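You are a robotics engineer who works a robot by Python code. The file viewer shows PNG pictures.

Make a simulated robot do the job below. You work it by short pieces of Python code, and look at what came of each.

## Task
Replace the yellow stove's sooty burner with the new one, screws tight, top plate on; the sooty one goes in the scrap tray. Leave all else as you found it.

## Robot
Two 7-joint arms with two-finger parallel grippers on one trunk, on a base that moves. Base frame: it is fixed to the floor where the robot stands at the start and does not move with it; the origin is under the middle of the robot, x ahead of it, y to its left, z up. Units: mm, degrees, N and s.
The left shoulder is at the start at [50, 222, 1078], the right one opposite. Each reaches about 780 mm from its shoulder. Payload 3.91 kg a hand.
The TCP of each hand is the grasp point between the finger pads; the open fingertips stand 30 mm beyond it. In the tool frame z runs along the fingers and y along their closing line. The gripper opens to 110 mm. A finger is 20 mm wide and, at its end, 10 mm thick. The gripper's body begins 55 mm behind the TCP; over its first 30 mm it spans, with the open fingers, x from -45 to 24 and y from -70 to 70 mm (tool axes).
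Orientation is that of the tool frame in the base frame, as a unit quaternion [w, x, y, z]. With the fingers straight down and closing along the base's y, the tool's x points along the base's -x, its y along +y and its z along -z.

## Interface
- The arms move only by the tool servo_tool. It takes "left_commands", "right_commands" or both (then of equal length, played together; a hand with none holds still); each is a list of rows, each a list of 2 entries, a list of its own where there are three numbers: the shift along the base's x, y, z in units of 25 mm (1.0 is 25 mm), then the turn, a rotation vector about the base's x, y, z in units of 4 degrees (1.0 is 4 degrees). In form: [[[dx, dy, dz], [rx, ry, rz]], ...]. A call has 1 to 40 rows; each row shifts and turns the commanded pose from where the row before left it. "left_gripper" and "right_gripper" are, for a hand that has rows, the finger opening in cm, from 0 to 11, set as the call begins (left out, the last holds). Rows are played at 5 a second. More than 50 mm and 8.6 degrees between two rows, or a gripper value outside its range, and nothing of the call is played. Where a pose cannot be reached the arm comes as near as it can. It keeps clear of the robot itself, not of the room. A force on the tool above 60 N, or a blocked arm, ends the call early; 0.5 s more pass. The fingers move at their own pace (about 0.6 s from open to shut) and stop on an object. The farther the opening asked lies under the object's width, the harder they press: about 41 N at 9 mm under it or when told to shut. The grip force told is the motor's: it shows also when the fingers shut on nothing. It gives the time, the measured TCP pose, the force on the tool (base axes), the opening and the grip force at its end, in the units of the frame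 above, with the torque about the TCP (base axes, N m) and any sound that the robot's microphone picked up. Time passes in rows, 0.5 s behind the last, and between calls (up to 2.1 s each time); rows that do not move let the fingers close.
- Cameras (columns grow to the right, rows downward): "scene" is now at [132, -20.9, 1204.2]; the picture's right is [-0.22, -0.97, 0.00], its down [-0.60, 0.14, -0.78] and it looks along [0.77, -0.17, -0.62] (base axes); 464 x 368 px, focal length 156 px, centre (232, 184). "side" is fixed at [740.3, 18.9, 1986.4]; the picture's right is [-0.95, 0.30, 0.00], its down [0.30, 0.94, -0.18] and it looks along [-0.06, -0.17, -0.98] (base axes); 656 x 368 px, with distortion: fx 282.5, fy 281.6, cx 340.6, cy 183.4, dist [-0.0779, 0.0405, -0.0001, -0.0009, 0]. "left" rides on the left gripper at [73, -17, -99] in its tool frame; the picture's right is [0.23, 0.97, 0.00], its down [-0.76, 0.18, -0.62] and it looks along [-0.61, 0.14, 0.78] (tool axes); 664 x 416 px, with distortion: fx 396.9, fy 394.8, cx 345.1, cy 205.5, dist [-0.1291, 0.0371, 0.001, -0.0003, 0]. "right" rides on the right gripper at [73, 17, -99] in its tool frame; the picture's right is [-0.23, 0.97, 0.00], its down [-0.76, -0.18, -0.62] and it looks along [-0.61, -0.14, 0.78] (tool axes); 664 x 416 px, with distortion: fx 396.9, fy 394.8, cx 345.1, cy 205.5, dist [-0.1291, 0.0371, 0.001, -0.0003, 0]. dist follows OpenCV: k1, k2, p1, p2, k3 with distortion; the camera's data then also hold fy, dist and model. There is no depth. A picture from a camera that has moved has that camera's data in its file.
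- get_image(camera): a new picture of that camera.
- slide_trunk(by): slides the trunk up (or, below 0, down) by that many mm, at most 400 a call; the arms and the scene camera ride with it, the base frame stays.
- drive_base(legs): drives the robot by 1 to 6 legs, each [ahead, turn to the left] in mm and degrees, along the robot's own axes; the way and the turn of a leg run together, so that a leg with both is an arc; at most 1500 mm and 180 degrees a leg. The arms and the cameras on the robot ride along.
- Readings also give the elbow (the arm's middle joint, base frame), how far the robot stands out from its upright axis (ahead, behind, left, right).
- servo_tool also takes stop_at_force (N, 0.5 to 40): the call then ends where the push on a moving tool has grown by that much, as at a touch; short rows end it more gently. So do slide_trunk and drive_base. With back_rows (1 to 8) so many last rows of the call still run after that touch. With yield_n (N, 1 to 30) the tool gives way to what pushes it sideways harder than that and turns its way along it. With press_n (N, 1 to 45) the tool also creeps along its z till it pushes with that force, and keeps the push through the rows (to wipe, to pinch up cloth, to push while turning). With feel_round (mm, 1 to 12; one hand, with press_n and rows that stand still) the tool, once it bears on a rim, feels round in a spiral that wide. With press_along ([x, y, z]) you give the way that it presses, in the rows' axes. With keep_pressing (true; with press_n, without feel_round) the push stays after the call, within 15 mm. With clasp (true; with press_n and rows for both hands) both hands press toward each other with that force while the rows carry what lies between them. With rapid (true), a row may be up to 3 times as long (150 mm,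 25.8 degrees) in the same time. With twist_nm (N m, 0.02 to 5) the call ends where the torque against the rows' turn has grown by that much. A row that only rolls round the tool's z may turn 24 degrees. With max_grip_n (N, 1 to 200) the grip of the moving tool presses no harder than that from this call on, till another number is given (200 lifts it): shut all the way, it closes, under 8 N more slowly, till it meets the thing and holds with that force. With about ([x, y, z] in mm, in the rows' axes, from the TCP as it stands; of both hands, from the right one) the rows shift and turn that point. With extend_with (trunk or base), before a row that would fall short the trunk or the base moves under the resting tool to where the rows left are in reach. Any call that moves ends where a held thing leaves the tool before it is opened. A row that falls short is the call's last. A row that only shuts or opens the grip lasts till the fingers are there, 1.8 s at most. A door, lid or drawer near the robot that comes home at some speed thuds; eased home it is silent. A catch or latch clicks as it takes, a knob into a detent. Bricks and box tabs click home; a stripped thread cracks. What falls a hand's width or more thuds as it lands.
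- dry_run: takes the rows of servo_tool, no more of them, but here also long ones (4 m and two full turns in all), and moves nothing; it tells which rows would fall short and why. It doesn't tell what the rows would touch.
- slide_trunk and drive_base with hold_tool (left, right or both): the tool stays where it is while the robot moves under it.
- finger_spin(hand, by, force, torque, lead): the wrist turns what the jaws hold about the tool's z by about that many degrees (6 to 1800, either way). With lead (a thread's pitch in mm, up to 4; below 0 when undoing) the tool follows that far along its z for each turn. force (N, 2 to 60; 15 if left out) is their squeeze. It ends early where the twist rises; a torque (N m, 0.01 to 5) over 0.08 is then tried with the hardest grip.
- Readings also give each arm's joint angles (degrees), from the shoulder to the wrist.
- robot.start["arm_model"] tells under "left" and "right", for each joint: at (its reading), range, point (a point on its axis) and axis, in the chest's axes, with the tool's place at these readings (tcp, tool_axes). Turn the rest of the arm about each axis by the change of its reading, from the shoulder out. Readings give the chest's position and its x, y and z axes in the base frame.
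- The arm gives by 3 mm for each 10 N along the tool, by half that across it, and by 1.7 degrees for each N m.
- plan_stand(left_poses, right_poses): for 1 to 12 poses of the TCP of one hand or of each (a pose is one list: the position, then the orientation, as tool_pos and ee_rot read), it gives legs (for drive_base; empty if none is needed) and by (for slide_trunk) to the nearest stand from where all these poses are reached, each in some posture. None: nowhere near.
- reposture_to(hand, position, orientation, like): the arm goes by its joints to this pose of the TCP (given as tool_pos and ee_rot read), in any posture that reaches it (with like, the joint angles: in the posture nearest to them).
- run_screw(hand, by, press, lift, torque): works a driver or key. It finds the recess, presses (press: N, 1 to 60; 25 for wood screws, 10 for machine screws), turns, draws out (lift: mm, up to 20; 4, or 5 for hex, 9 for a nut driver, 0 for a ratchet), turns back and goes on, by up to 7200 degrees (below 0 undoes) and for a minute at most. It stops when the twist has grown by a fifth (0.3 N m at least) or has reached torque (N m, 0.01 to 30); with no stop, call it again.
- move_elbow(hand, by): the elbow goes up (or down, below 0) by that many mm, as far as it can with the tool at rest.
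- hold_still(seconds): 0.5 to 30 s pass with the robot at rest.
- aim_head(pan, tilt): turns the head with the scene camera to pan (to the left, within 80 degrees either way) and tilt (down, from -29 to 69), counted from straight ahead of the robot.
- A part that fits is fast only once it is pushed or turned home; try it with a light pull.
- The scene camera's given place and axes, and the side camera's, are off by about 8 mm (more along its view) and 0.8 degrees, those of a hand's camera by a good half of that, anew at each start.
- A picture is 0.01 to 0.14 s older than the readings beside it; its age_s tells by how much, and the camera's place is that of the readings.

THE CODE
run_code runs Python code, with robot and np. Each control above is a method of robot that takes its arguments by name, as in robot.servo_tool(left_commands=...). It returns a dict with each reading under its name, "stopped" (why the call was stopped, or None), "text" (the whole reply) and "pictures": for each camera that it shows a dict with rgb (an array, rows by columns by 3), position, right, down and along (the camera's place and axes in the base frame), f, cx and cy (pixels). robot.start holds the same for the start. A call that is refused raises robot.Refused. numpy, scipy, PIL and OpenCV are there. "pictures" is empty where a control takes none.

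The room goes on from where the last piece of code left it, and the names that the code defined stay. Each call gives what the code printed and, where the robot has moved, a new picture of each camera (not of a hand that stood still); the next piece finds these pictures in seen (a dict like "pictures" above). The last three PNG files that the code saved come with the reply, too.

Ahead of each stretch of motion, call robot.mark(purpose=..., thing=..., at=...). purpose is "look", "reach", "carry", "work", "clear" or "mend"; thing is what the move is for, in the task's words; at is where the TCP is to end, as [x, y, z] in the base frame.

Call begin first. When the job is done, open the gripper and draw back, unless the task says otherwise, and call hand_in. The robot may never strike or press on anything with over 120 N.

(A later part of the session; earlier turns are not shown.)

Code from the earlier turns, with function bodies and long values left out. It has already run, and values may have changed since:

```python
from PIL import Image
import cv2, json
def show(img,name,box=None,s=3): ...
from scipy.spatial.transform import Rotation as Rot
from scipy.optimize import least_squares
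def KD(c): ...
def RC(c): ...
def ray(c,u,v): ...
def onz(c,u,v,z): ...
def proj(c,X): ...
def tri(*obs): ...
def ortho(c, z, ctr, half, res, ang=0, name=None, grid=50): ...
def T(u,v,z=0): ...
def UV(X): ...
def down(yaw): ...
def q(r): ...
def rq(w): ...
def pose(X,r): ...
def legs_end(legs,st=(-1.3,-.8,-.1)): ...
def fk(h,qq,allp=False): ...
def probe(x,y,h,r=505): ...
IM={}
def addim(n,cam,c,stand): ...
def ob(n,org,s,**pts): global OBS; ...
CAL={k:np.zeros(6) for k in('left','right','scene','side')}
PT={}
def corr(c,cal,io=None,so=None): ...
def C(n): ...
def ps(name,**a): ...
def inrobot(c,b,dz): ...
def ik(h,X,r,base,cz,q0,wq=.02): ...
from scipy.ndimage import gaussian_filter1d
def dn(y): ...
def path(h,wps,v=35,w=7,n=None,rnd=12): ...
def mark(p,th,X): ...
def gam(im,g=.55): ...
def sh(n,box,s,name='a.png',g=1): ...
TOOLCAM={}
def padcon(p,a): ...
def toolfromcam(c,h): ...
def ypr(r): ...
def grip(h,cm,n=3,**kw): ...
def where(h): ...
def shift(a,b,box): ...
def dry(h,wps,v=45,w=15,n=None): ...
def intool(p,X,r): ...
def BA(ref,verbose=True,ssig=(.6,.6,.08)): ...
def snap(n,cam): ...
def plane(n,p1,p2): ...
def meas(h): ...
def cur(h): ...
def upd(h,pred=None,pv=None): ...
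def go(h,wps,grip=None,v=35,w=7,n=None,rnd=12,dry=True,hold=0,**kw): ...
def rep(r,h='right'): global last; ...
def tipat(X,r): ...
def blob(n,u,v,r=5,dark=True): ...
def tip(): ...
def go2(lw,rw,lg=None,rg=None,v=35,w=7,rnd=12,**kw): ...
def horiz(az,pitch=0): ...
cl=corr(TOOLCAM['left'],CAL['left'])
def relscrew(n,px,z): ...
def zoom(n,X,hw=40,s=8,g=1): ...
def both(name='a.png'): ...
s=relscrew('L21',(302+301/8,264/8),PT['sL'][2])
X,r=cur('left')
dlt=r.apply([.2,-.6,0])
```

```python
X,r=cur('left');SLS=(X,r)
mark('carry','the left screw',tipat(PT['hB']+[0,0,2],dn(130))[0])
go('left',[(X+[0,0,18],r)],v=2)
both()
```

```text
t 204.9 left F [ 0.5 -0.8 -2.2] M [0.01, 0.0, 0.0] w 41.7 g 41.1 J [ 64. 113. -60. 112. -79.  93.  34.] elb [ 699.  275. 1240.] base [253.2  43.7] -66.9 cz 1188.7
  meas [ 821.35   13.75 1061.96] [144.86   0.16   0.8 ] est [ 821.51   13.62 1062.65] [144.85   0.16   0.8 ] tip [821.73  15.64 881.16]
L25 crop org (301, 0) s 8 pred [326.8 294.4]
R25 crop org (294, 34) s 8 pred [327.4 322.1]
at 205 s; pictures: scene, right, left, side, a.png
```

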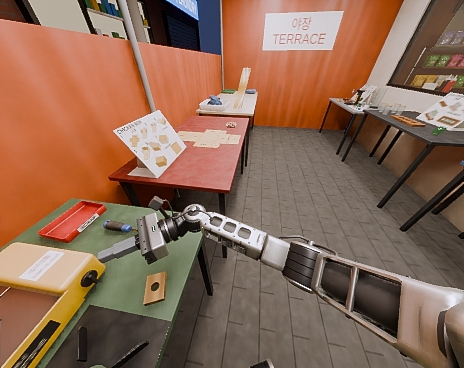

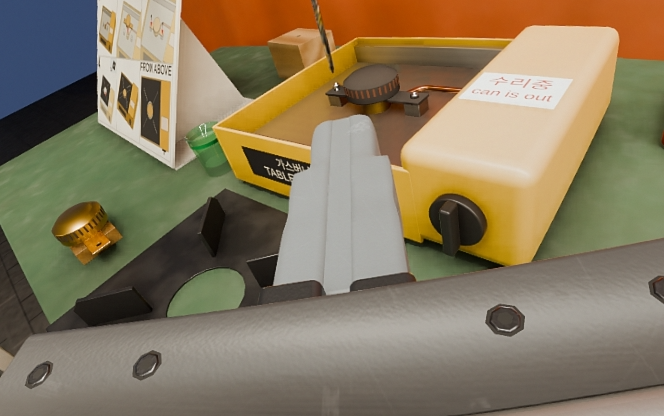

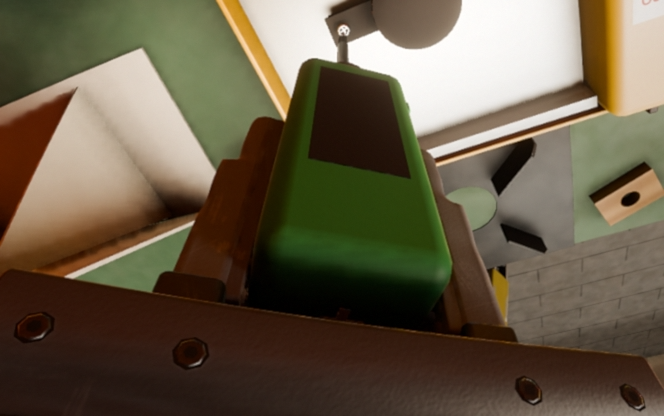

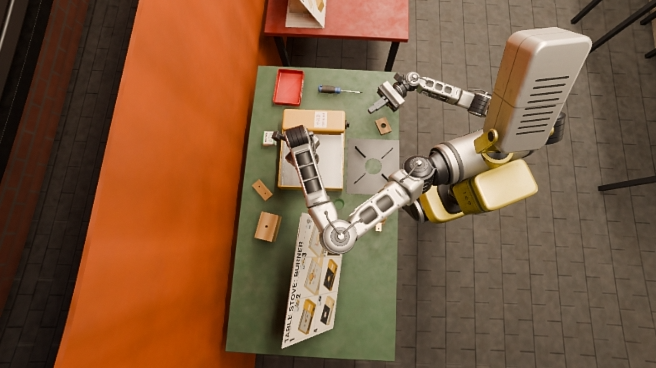

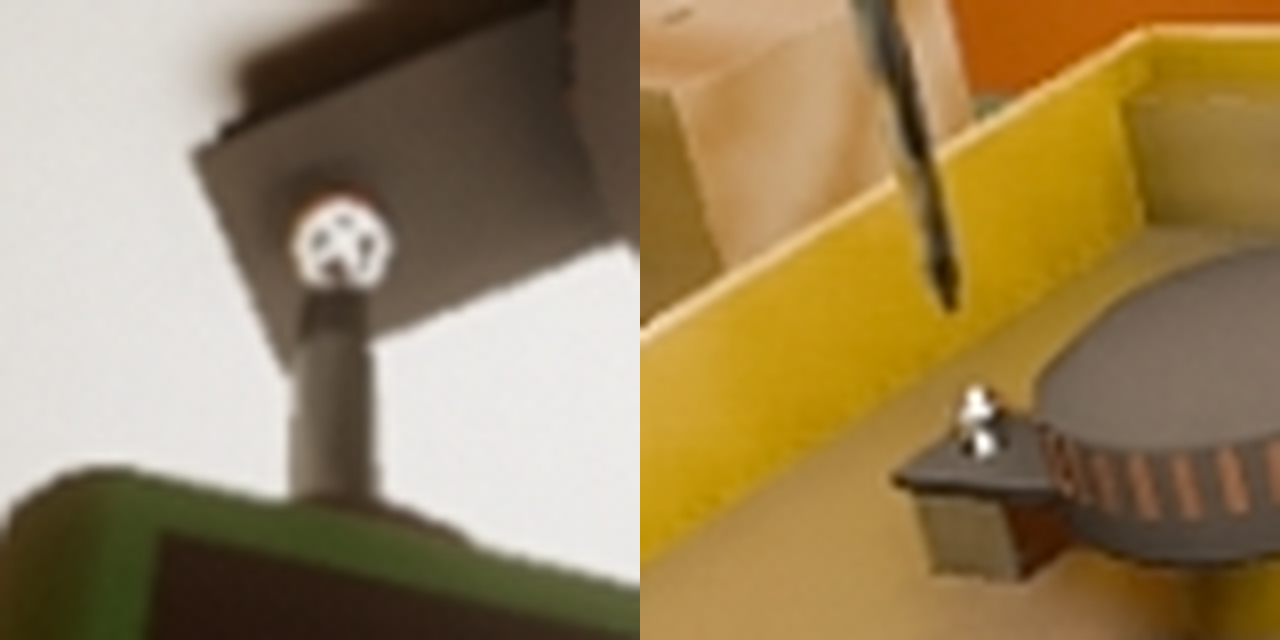

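```python
mark('mend','the left screw',SLS[0]+[0,0,20])
X,r=cur('left')
tg=tip();tg[2]=866
go('left',[tipat(tg,dn(144.85))],v=5)
X,r=cur('left')
go('left',[(X,r)],n=1,hold=9,press_n=14,dry=False)
both()
```

```text
t 206.5 left F [-0.7  0.5 -3.7] M [0.01, -0.02, 0.03] w 41.7 g 40.9 J [ 64. 114. -63. 114. -79.  89.  34.] elb [ 698.  274. 1240.] base [253.2  43.7] -66.9 cz 1188.7
  meas [ 820.59   15.3  1047.38] [144.77   0.1    0.32] est [ 820.85   15.84 1047.46] [144.82   0.04   0.12] tip [821.45  15.69 865.95]
t 208.7 left F [ 0.4  0.3 10.4] M [0.1, -0.02, -0.03] w 41.7 g 41.0 J [ 64. 114. -63. 114. -80.  88.  34.] elb [ 699.  277. 1243.] base [253.2  43.7] -66.9 cz 1187.9
  meas [ 820.92   15.74 1045.95] [144.82  -0.15   0.27] est [ 820.92   15.74 1045.95] [144.82  -0.15   0.27] tip [822.14  16.06 864.45]
L26 crop org (303, 0) s 8 pred [327.9 291.4]
R26 crop org (300, 47) s 8 pred [326.4 324.6]
at 209 s; pictures: scene, right, left, side, a.png
```

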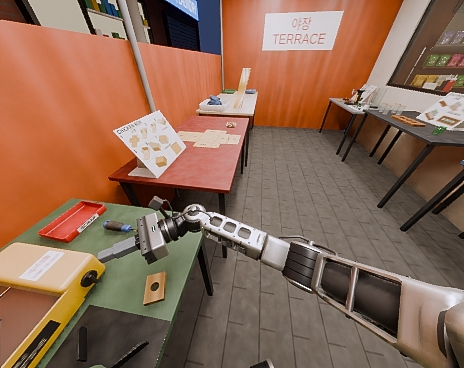

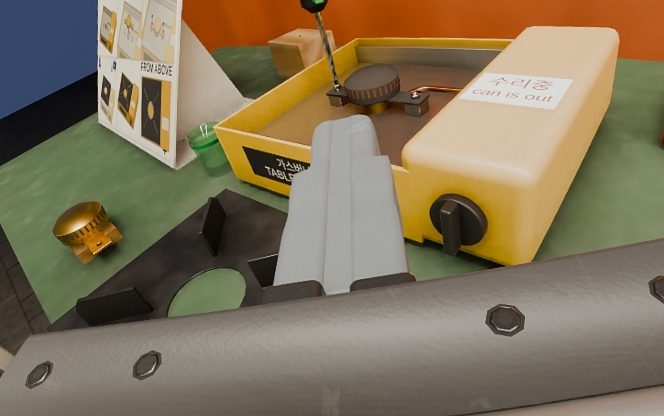

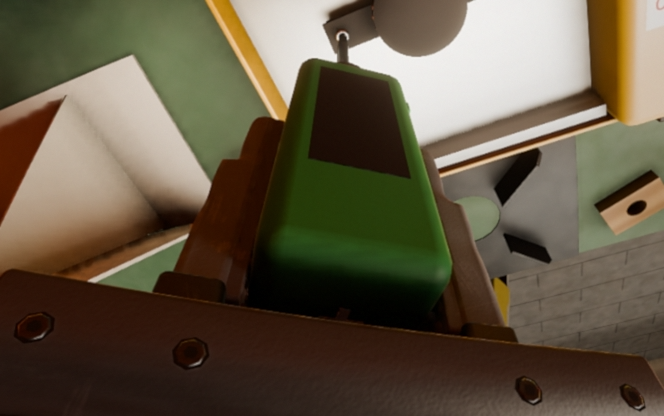

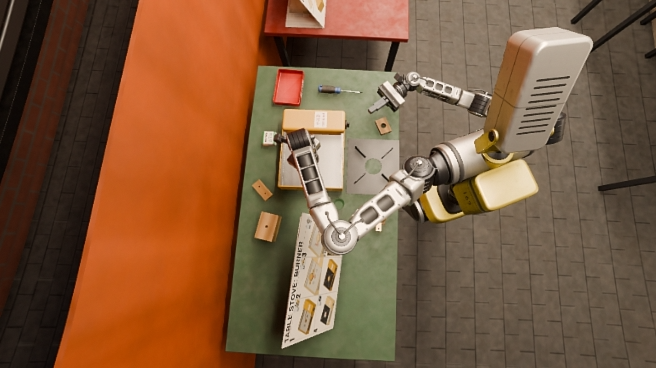

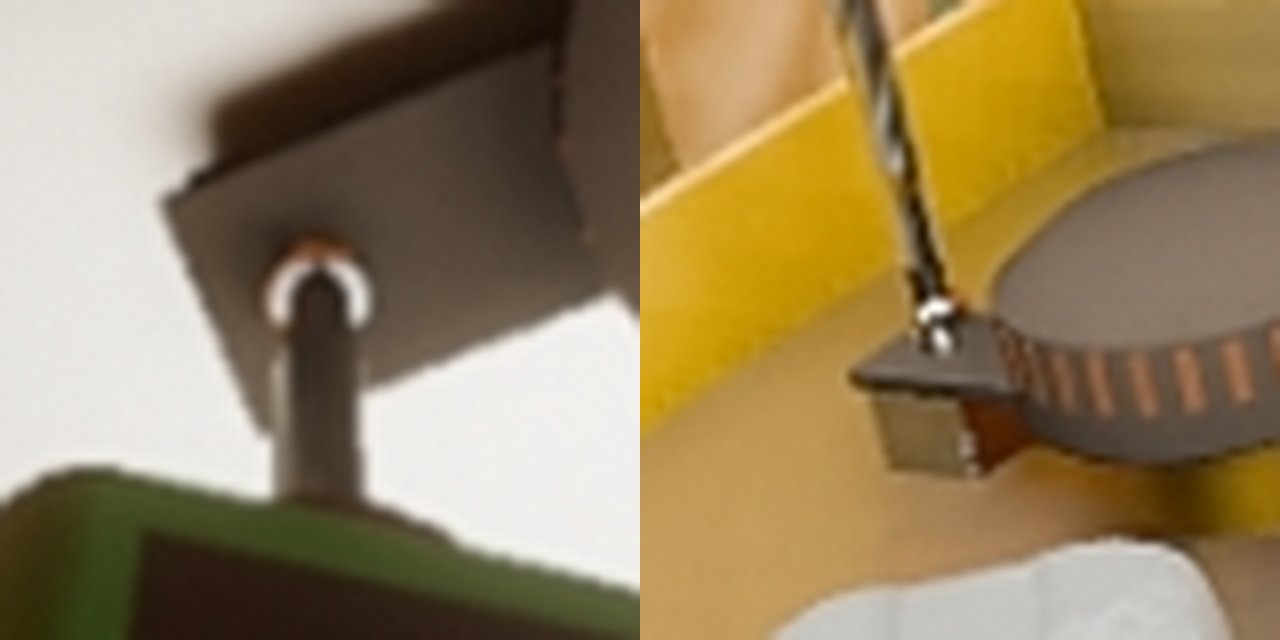

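```python
X,r=cur('left')
go('left',[(X+[0,0,18],r)],v=2);upd('left')
both()
```

```text
t 214.2 left F [-0.3 -0.1 -2.7] M [0.02, -0.01, -0.03] w 41.7 g 40.2 J [ 64. 114. -61. 113. -79.  91.  34.] elb [ 698.  272. 1241.] base [253.2  43.7] -66.9 cz 1187.4
  meas [ 821.01   14.35 1057.32] [144.85   0.1    0.32] est [ 821.01   14.35 1057.32] [144.85   0.1    0.32] tip [821.41  14.84 875.82]
  meas [ 821.01   14.35 1057.32] [144.85   0.1    0.32] est [ 821.01   14.35 1057.32] [144.85   0.1    0.32] tip [821.41  14.84 875.82]
L27 crop org (303, 0) s 8 pred [321.4 289.4]
R27 crop org (296, 38) s 8 pred [321.2 323.8]
at 214 s; pictures: scene, right, left, side, a.png
```

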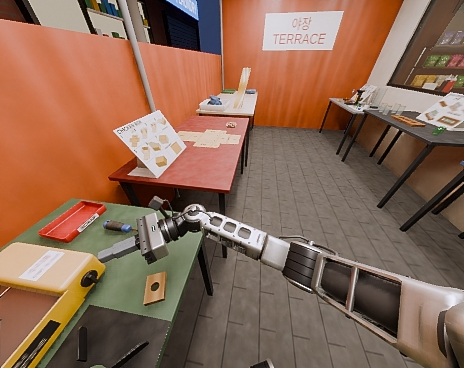

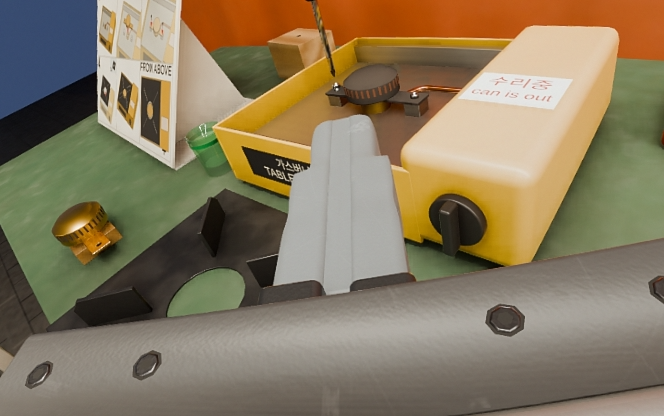

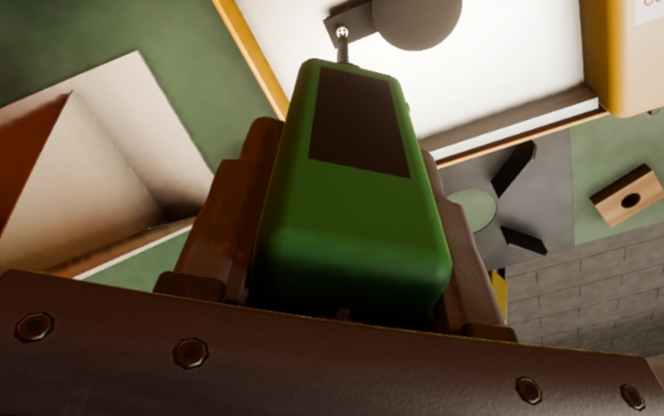

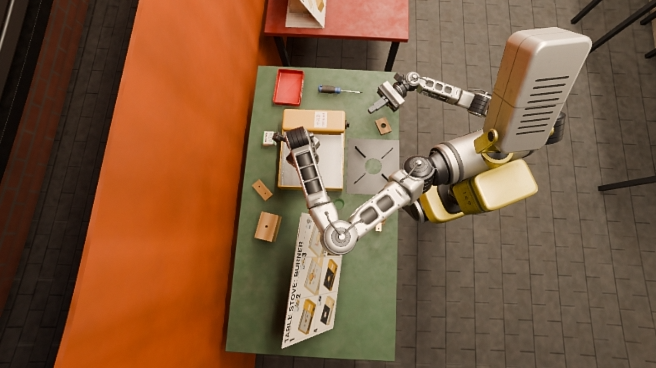

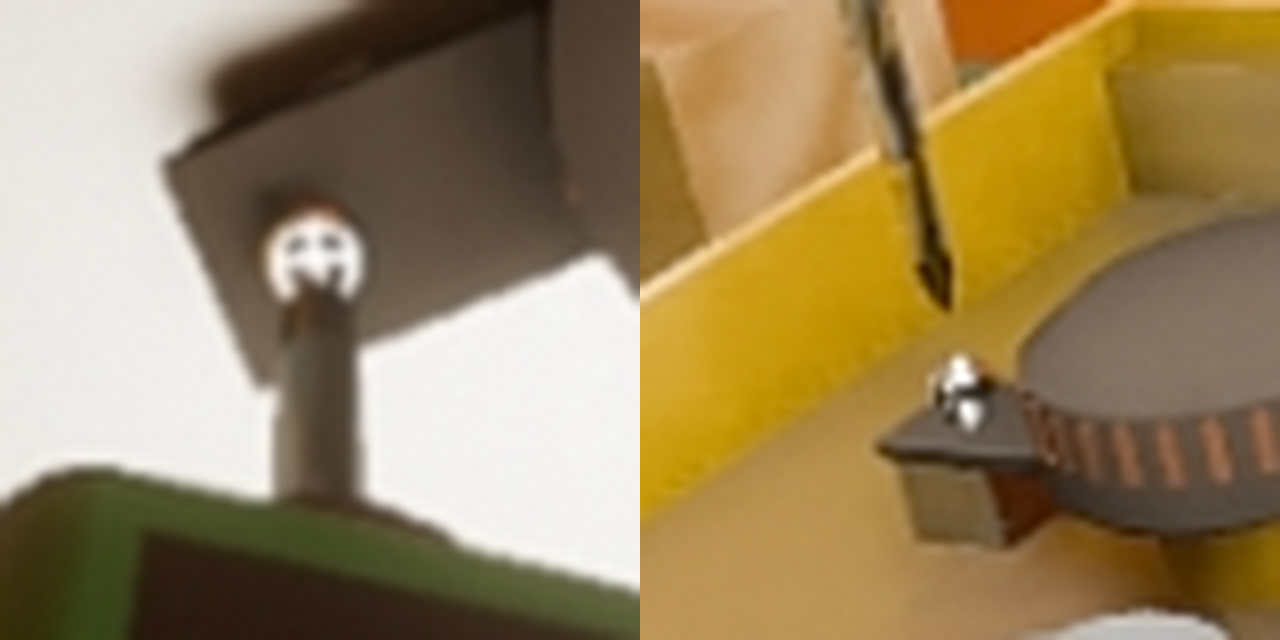

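```python
r=robot.run_screw(hand='left',by=-360,press=5,lift=16,torque=3);rep(r,'left');upd('left')
both()
```

```text
t 305.7 left F [-0.1 -0.1 -3.4] M [0.02, -0.02, 0.0] w 41.7 g 40.7 J [  4. 144. -47. 113. -36.  48.  72.] elb [ 648.  158. 1421.] base [253.2  43.7] -66.9 cz 1187.5
  > turned: 0.0
  > stopped: the bit has found no recess
  meas [ 822.06   16.23 1047.9 ] [-149.3     0.5    -0.48] est [ 822.06   16.23 1047.9 ] [-149.3     0.5    -0.48] tip [821.26  15.15 866.4 ]
L28 crop org (301, 0) s 8 pred [327.  285.4]
R28 crop org (297, 46) s 8 pred [328.  320.6]
at 306 s; pictures: scene, left, side, a.png
```

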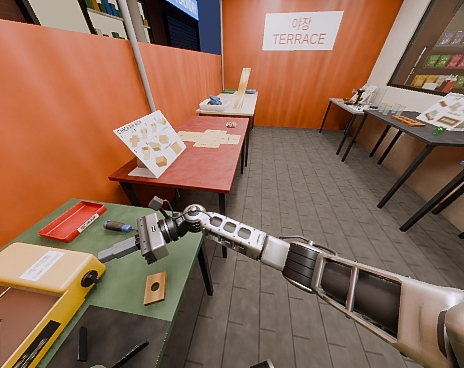

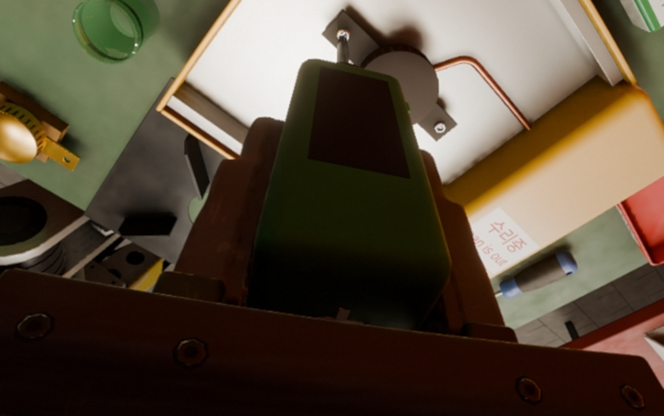

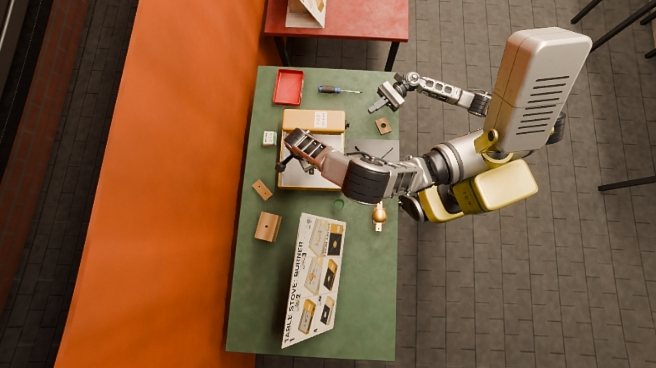

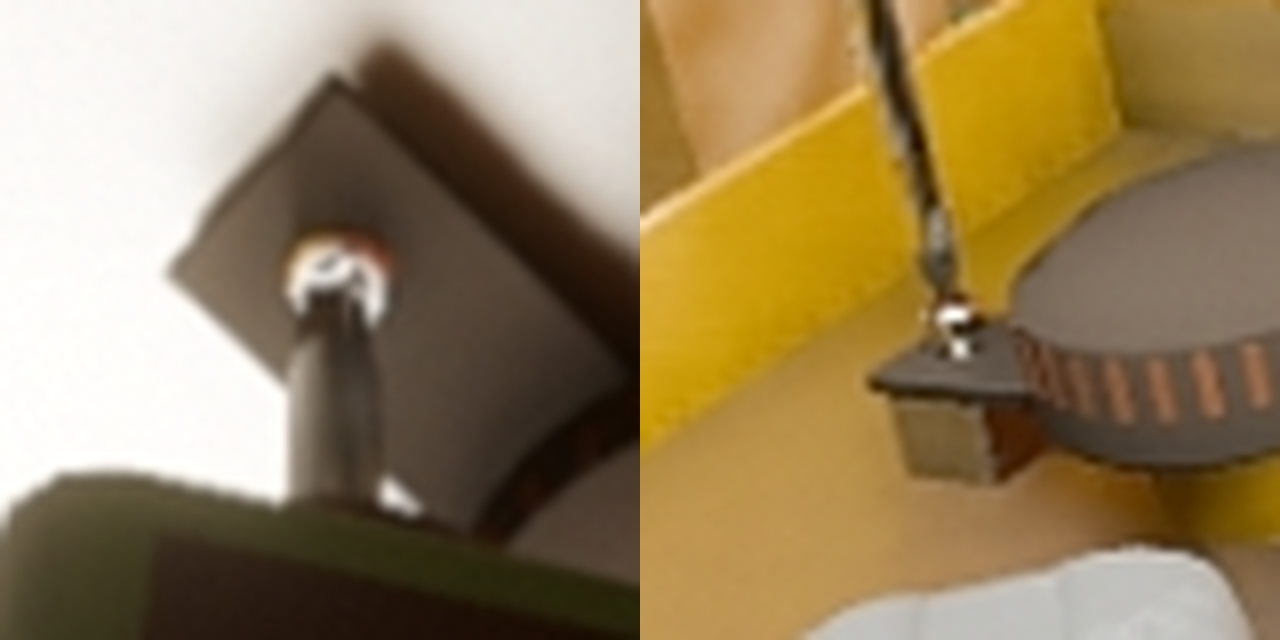

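```python
def rect(n,o,ex,ey,W,H,res):
    xs=np.arange(0,W,res);ys=np.arange(0,H,res);xx,yy=np.meshgrid(xs,ys)
    X=o+xx.reshape(-1,1)*ex+yy.reshape(-1,1)*ey;m=(proj(C(n),X)-.5).reshape(xx.shape+(2,)).astype(np.float32)
    return cv2.remap(IM[n]['c']['rgb'],m[...,0],m[...,1],cv2.INTER_CUBIC)
ey=PT['cbr']-PT['ctr'];ey/=np.linalg.norm(ey);ex=np.cross(ey,[0,0,-1.]);ex/=np.linalg.norm(ex)
if UV(ex)[1]>0:ex=-ex
ims=[rect(n,PT['ctr']-70*ex+30*ey,ex,ey,70,70,.11) for n in('L1','L2')]
ims=[np.clip((i.astype(float)-90)*2,0,255).astype(np.uint8) for i in ims]
Image.fromarray(np.hstack(ims)).save('a.png')
ex2=T(np.sin(np.radians(45)),-np.cos(np.radians(45)));ims=[]
for n in('R21','R22','R24','R25','R26','R27','R28'):
    im=rect(n,PT['sL']-10*ex2+[0,0,30],ex2,np.array([0,0,-1.]),20,50,.1)
    for z in range(0,500,50):im[z,:15]=(0,255,255)
    ims.append(im)
Image.fromarray(np.hstack(ims)).save('b.png')
ims=[np.array(Image.fromarray(IM[n]['c']['rgb']).crop((330,20,358,52)).resize((280,320),Image.BICUBIC)) for n in('L10','L12','L21','L22','L23','L24','L25','L26','L27','L28')]
Image.fromarray(np.vstack([np.hstack(ims[:5]),np.hstack(ims[5:])])).save('c.png')
```

```text
at 306 s; pictures: a.png, b.png, c.png
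```

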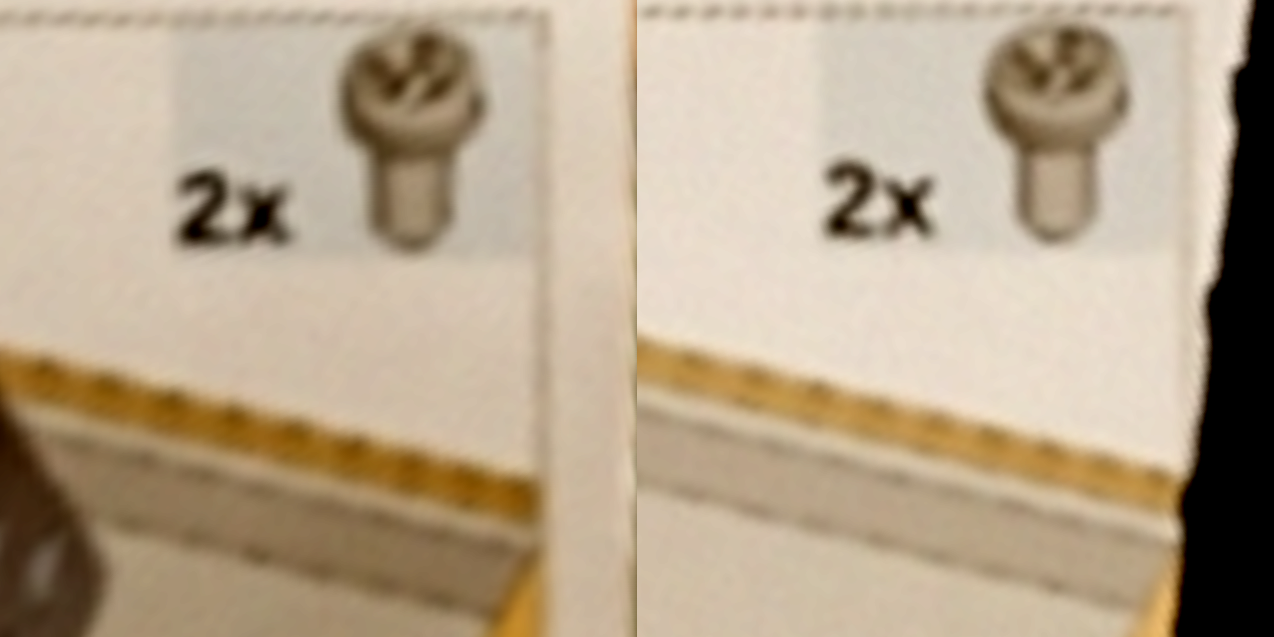

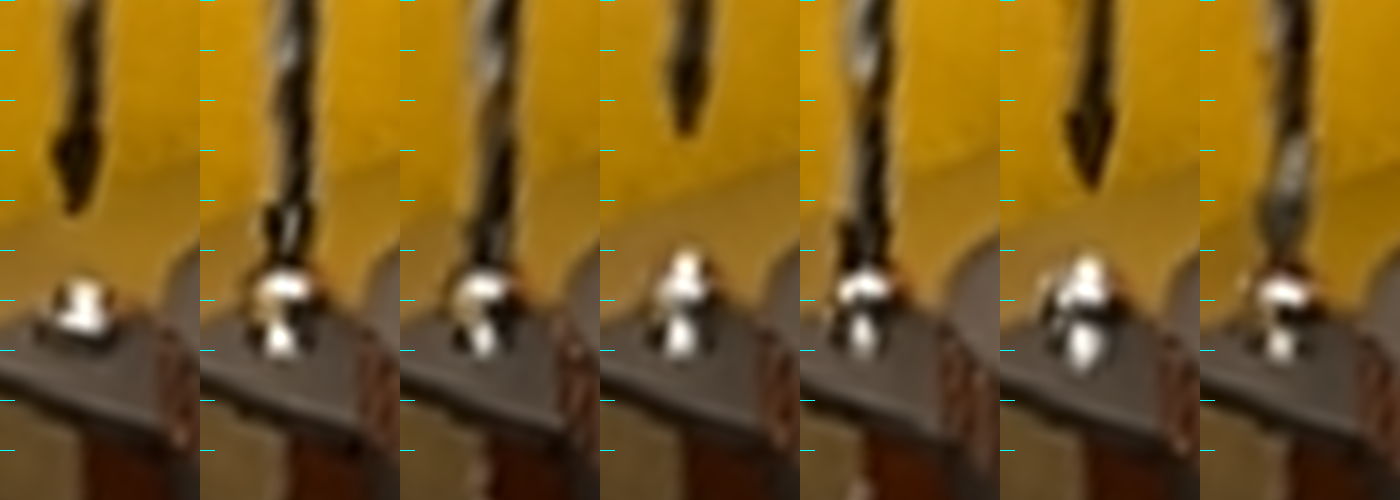

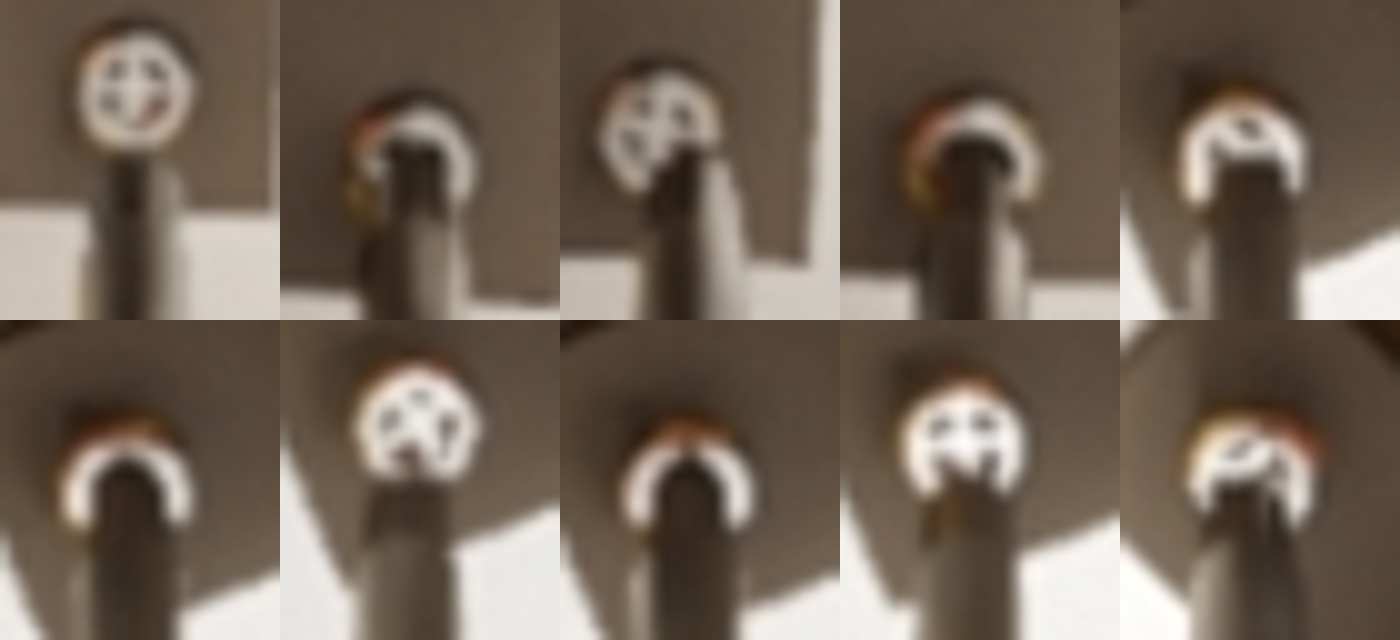

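```python
TIP=onz(cl,342.8,36.6,179.);print(TIP)
X,r=cur('left')
tg=T(823.4,-88.3,872)
mark('reach','the right screw',tipat(tg,dn(100))[0])
go('left',[(X+[0,0,14],r)],v=4)
both('b.png')
```

```text
[  1.1   0.1 179. ]
t 307.2 left F [-1.   0.5 -3.1] M [0.0, 0.03, 0.0] w 41.7 g 41.0 J [ 12. 140. -46. 112. -45.  56.  79.] elb [ 650.  191. 1406.] base [253.2  43.7] -66.9 cz 1188.0
  meas [ 823.47   16.59 1061.98] [-149.31    0.48   -0.43] est [ 822.79   16.41 1061.94] [-149.31    0.49   -0.45] tip [822.26  15.44 882.94]
L29 crop org (301, 0) s 8 pred [321.7 307.4]
R29 crop org (294, 32) s 8 pred [324.4 322.2]
at 307 s; pictures: scene, left, side, b.png
```

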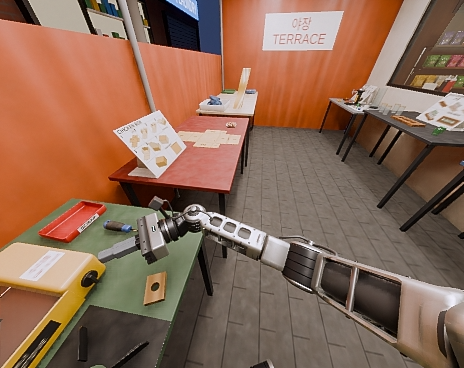

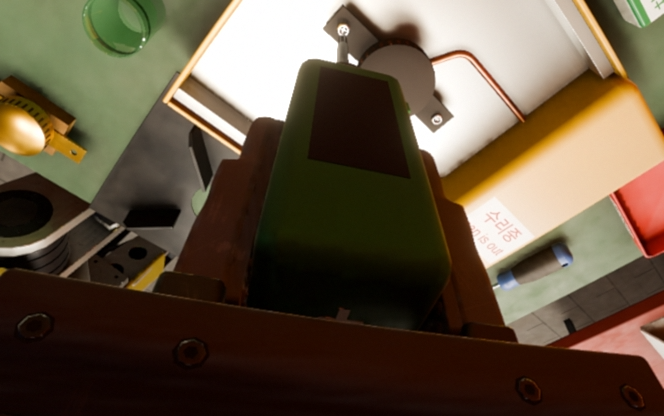

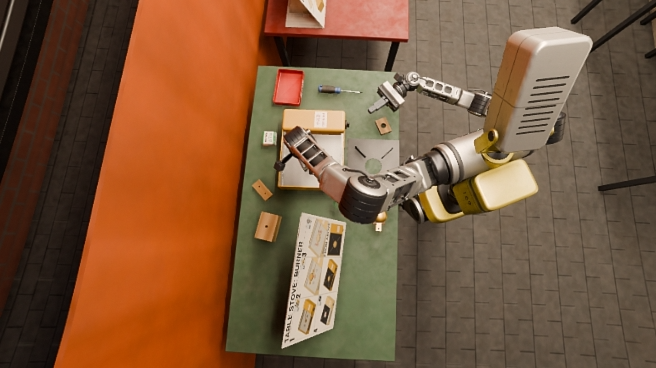

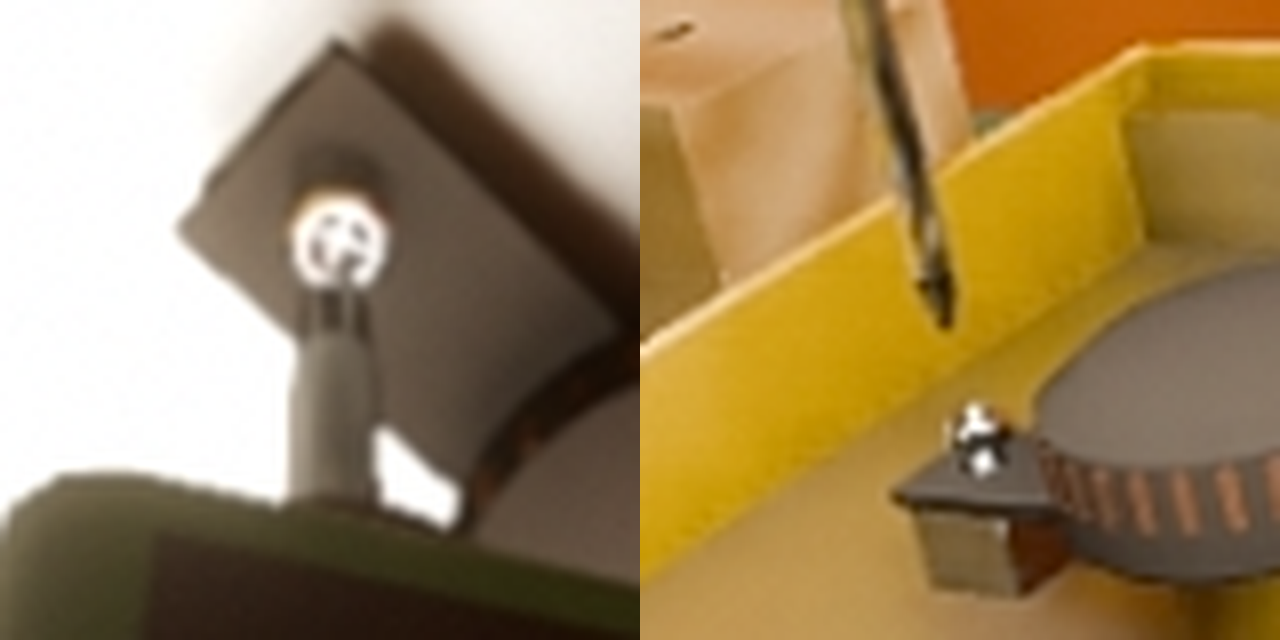

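```python
from scipy.ndimage import map_coordinates
def padq(n,init=((321.5,66.2),(388.8,81.6),(410.8,178.4),(308.4,158))):
    im=IM[n]['c']['rgb'].astype(float);g=im[...,1];Q=np.array(init);K,D=KD(IM[n]['c']);L=[]
    for i in range(4):
        a,b=Q[i],Q[(i+1)%4];t=(b-a)/np.linalg.norm(b-a);nn=np.array([t[1],-t[0]]);pts=[]
        for f in np.linspace(.12,.88,25):
            s=np.arange(-6,6.01,.1);pp=a+(b-a)*f+s[:,None]*nn;pr=map_coordinates(g,[pp[:,1]-.5,pp[:,0]-.5],order=1)
            gr=np.clip(gaussian_filter1d(pr,6,order=1),0,None);gr=np.clip(gr-.4*gr.max(),0,None);pts.append(a+(b-a)*f+nn*(gr*s).sum()/gr.sum())
        L.append(np.array(pts))
    out=[]
    ln=[cv2.fitLine(p.astype(np.float32),cv2.DIST_HUBER,0,.01,.01).ravel() for p in L]
    for i in range(4):
        l1,l2=ln[i-1],ln[i];t=np.linalg.solve(np.array([l1[:2],-l2[:2]]).T,l2[2:]-l1[2:]);out.append(l1[2:]+t[0]*l1[:2])
    return np.array(out,float)
q9=padq('L9');cl=corr(TOOLCAM['left'],CAL['left'])
def onx(c,u,v,x): o,d=ray(c,u,v);return o+d*(x-o[0])/d[0]
PAD=np.array([onx(cl,*p,22) for p in q9])
def slip(n):
    qn=padq(n)
    def f(x): return np.r_[(proj(cl,Rot.from_rotvec(np.radians(x[3:])).apply(PAD)+x[:3])-qn).ravel()/.1,x[0]/.5,x[1]/.3,x[3]/.3,x[5]/.5]
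    x=least_squares(f,np.zeros(6)).x;return x,Rot.from_rotvec(np.radians(x[3:])).apply([0,0,180])+x[:3]-[0,0,180]
with np.printoptions(precision=2):
    for n in('L8','L10','L12','L13','L14','L21','L22','L23','L24','L25','L26','L27','L28','L29'):print(n,*slip(n))
```

```text
L8 [-0.07  0.03  0.08 -0.01  0.02 -0.03] [-0.01  0.07  0.08]
L10 [ 0.03 -0.01 -0.02  0.01 -0.01  0.  ] [ 0.01 -0.04 -0.02]
L12 [ 0.08 -0.01 -0.1   0.04 -0.05 -0.06] [-0.07 -0.13 -0.1 ]
L13 [ 0.07  0.    0.02  0.05 -0.1  -0.03] [-0.23 -0.16  0.02]
L14 [ 0.09 -0.03 -0.02  0.04 -0.09  0.02] [-0.18 -0.15 -0.02]
L21 [ 0.08  0.   -0.07  0.06 -0.05 -0.08] [-0.08 -0.18 -0.07]
L22 [ 0.02  0.   -0.05  0.07 -0.02 -0.11] [-0.03 -0.2  -0.05]
L23 [-0.18  0.41  0.49  0.3   0.43 -1.16] [ 1.17 -0.56  0.48]
L24 [-0.19  0.45  0.52  0.31  0.43 -1.28] [ 1.16 -0.53  0.51]
L25 [-0.19  0.45  0.51  0.31  0.43 -1.27] [ 1.16 -0.56  0.5 ]
L26 [-0.24  0.5   0.62  0.27  0.46 -1.39] [ 1.21 -0.38  0.61]
L27 [-0.2   0.43  0.52  0.27  0.44 -1.22] [ 1.17 -0.44  0.52]
L28 [-0.01 -0.06 -0.23  0.15  0.01 -0.21] [ 0.03 -0.52 -0.23]
L29 [ 0.03 -0.04 -0.27  0.16  0.02 -0.31] [ 0.09 -0.54 -0.27]
at 307 s; pictures: none, as the robot has not moved
```

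```python
TIP=np.array([1.,0,179.5])
X,r=cur('left')
tg=T(823.4,-88.3,872)
go('left',[(X+[0,0,14],dn(200)),tipat(tg+[0,0,25],dn(80)),tipat(tg,dn(80))],v=15,w=8,rnd=3)
both()
```

```text
t 311.9 left F [-0.6 -0.1 -3.2] M [-0.01, -0.03, 0.02] w 41.7 g 41.0 J [  6. 108. -10. 104. -74.  82. -23.] elb [ 738.  185. 1278.] base [253.2  43.7] -66.9 cz 1187.5
  meas [ 823.66  -89.75 1051.54] [80.14  0.11 -0.02] est [ 823.62  -88.65 1051.52] [80.07  0.06 -0.01] tip [823.26 -89.67 872.02]
L30 crop org (302, 0) s 8 pred [321.4 316.7]
R30 crop org (376, 48) s 8 pred [326.3 320.7]
at 312 s; pictures: scene, right, left, side, a.png
```

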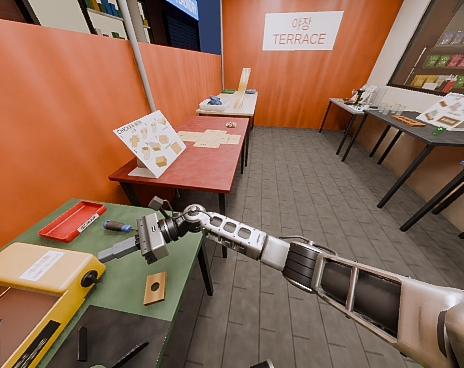

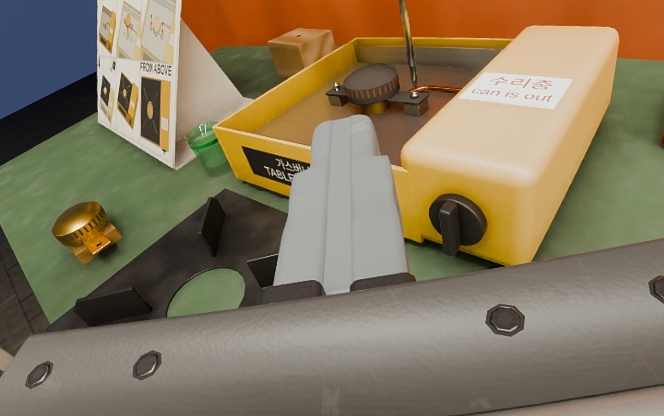

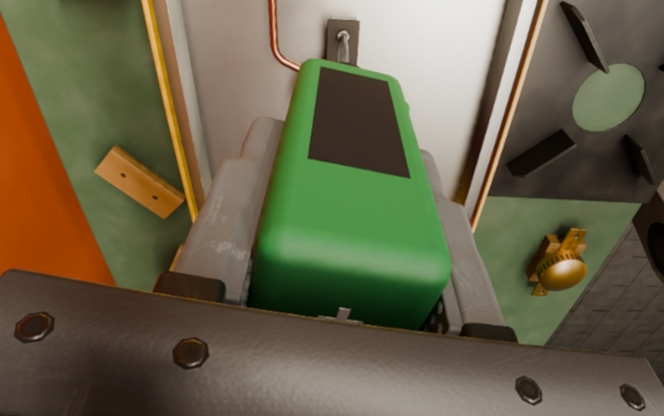

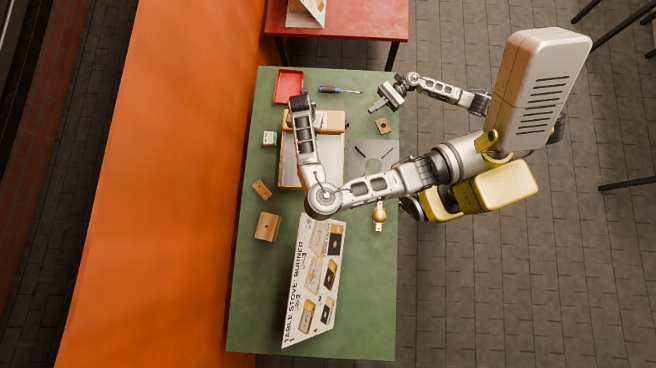

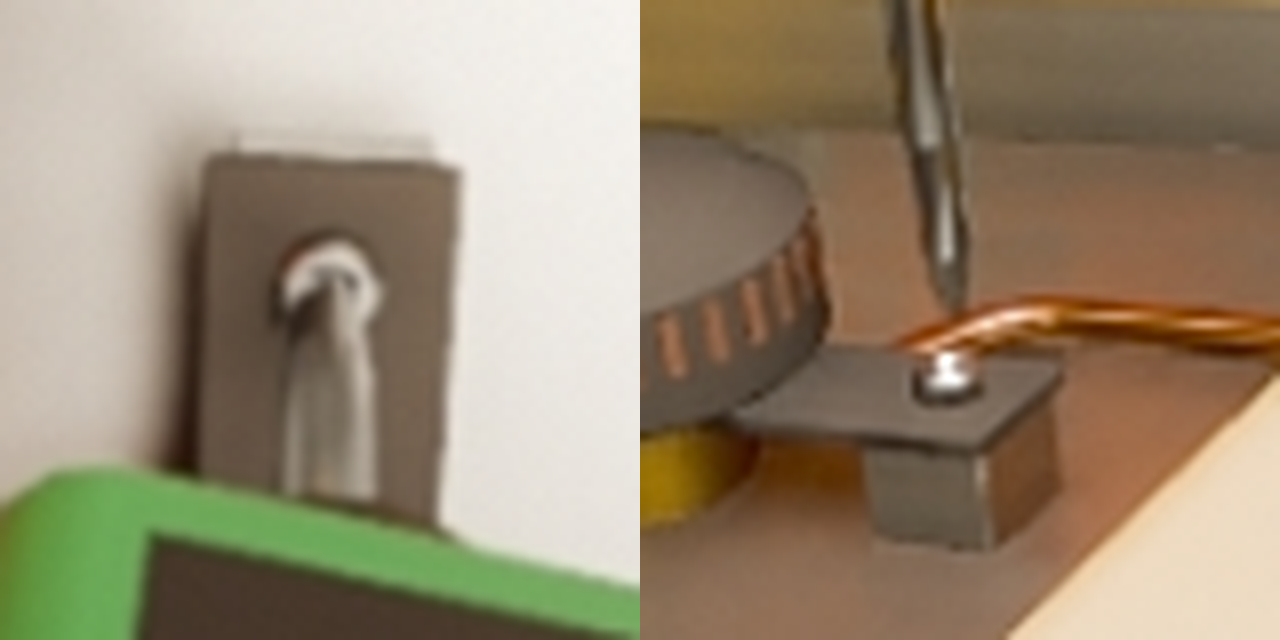

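```python
s=relscrew('L30',(302+331/8,288/8),865.5);print(UV(s),UV(s-tip()))
mark('work','the right screw',tipat(s,dn(80))[0])
go('left',[tipat(s+[0,0,4.5],dn(80))],n=1)
r=robot.run_screw(hand='left',by=-7200,press=18,lift=4,torque=3);rep(r,'left');upd('left')
both()
```

```text
[822.7 -88.2 865.5] [-0.6  1.4 -6.5]
t 312.5 left F [ 0.2  0.2 -3.2] M [0.01, -0.02, 0.04] w 41.7 g 40.5 J [  7. 108. -12. 104. -74.  82. -22.] elb [ 742.  189. 1276.] base [253.2  43.7] -66.9 cz 1187.5
  meas [ 822.8   -87.5  1050.35] [80.25  0.08  0.01] est [ 822.83  -87.35 1049.83] [80.1   0.03  0.  ] tip [822.56 -88.32 870.33]
t 392.4 left F [ 0.3  0.  -3. ] M [-0.02, -0.03, 0.04] w 41.7 g 41.4 J [  8. 107. -13. 105. -75.  82. -22.] elb [ 739.  189. 1274.] base [253.2  43.7] -66.9 cz 1187.4
  > turned: 0.0
  > stopped: it comes no further out
  meas [ 823.65  -86.03 1047.06] [80.36 -0.18 -0.14] est [ 823.65  -86.03 1047.06] [80.36 -0.18 -0.14] tip [824.03 -87.47 867.57]
L31 crop org (302, 0) s 8 pred [322.2 298.1]
R31 crop org (375, 51) s 8 pred [327.5 326.8]
at 392 s; pictures: scene, left, side, a.png
```

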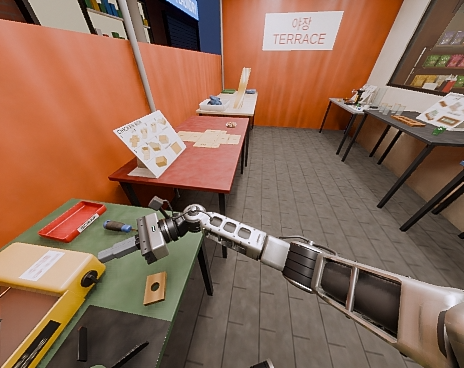

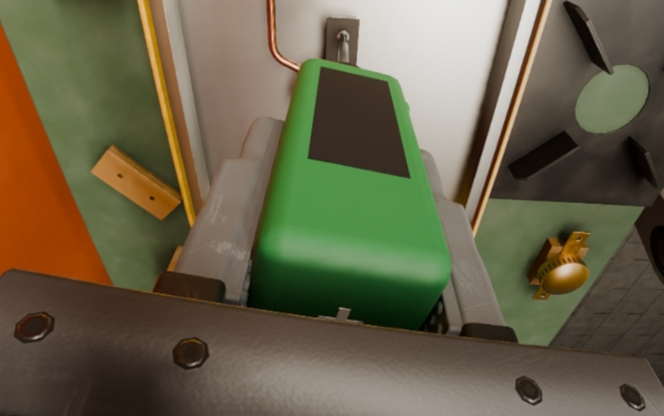

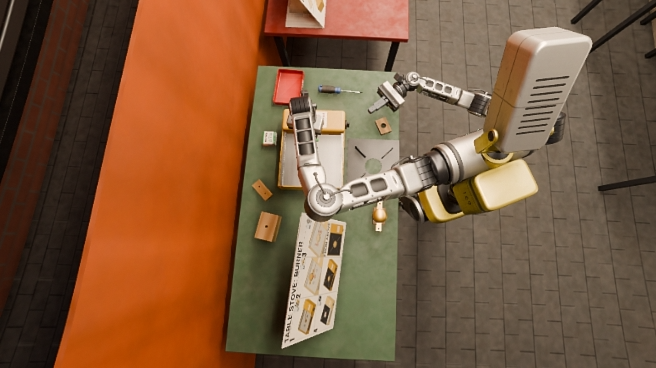

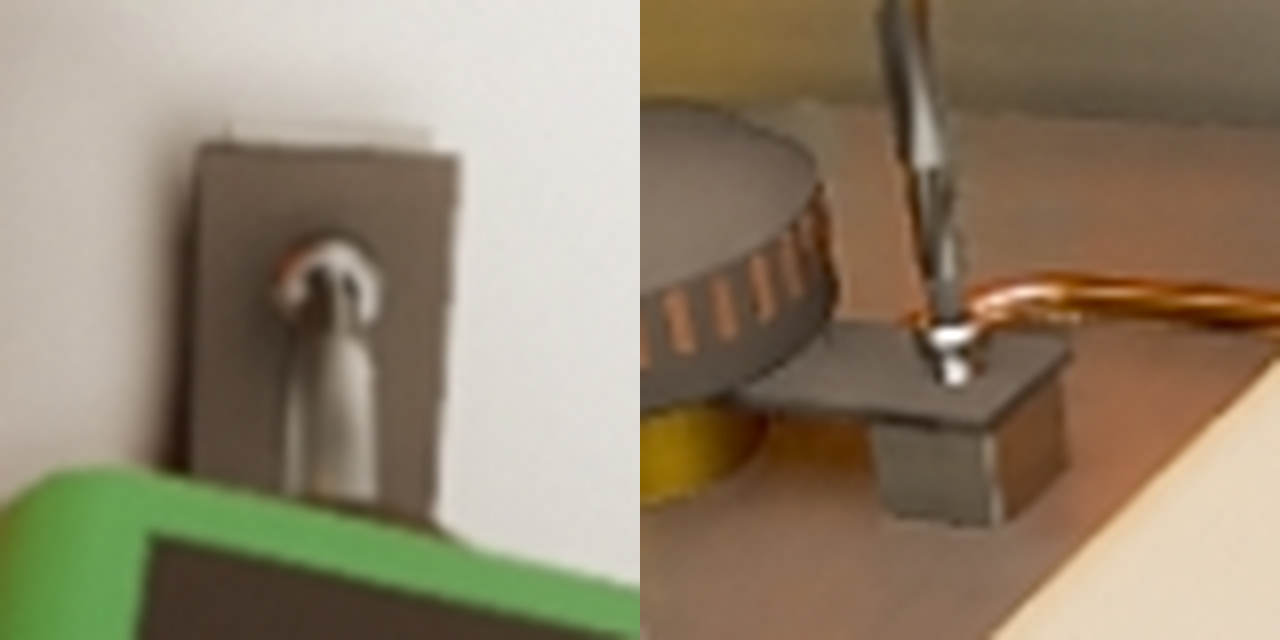

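```python
SRO=cur('left');X,r=SRO
mark('carry','the right screw',tipat(PT['hB']+[0,0,2],dn(80))[0])
go('left',[(X+[0,0,12],r)],v=1.5)
both()
```

```text
t 394.5 left F [-0.2 -0.4 -3.2] M [0.03, -0.01, 0.0] w 41.7 g 41.5 J [  9. 108. -12. 104. -74.  83. -22.] elb [ 738.  190. 1279.] base [253.2  43.7] -66.9 cz 1187.5
  meas [ 823.47  -86.34 1058.13] [80.41 -0.19 -0.15] est [ 823.56  -86.19 1058.58] [80.39 -0.18 -0.15] tip [823.96 -87.65 879.08]
L32 crop org (302, 0) s 8 pred [322.  301.2]
R32 crop org (374, 40) s 8 pred [322.5 327.7]
at 395 s; pictures: scene, left, side, a.png
```

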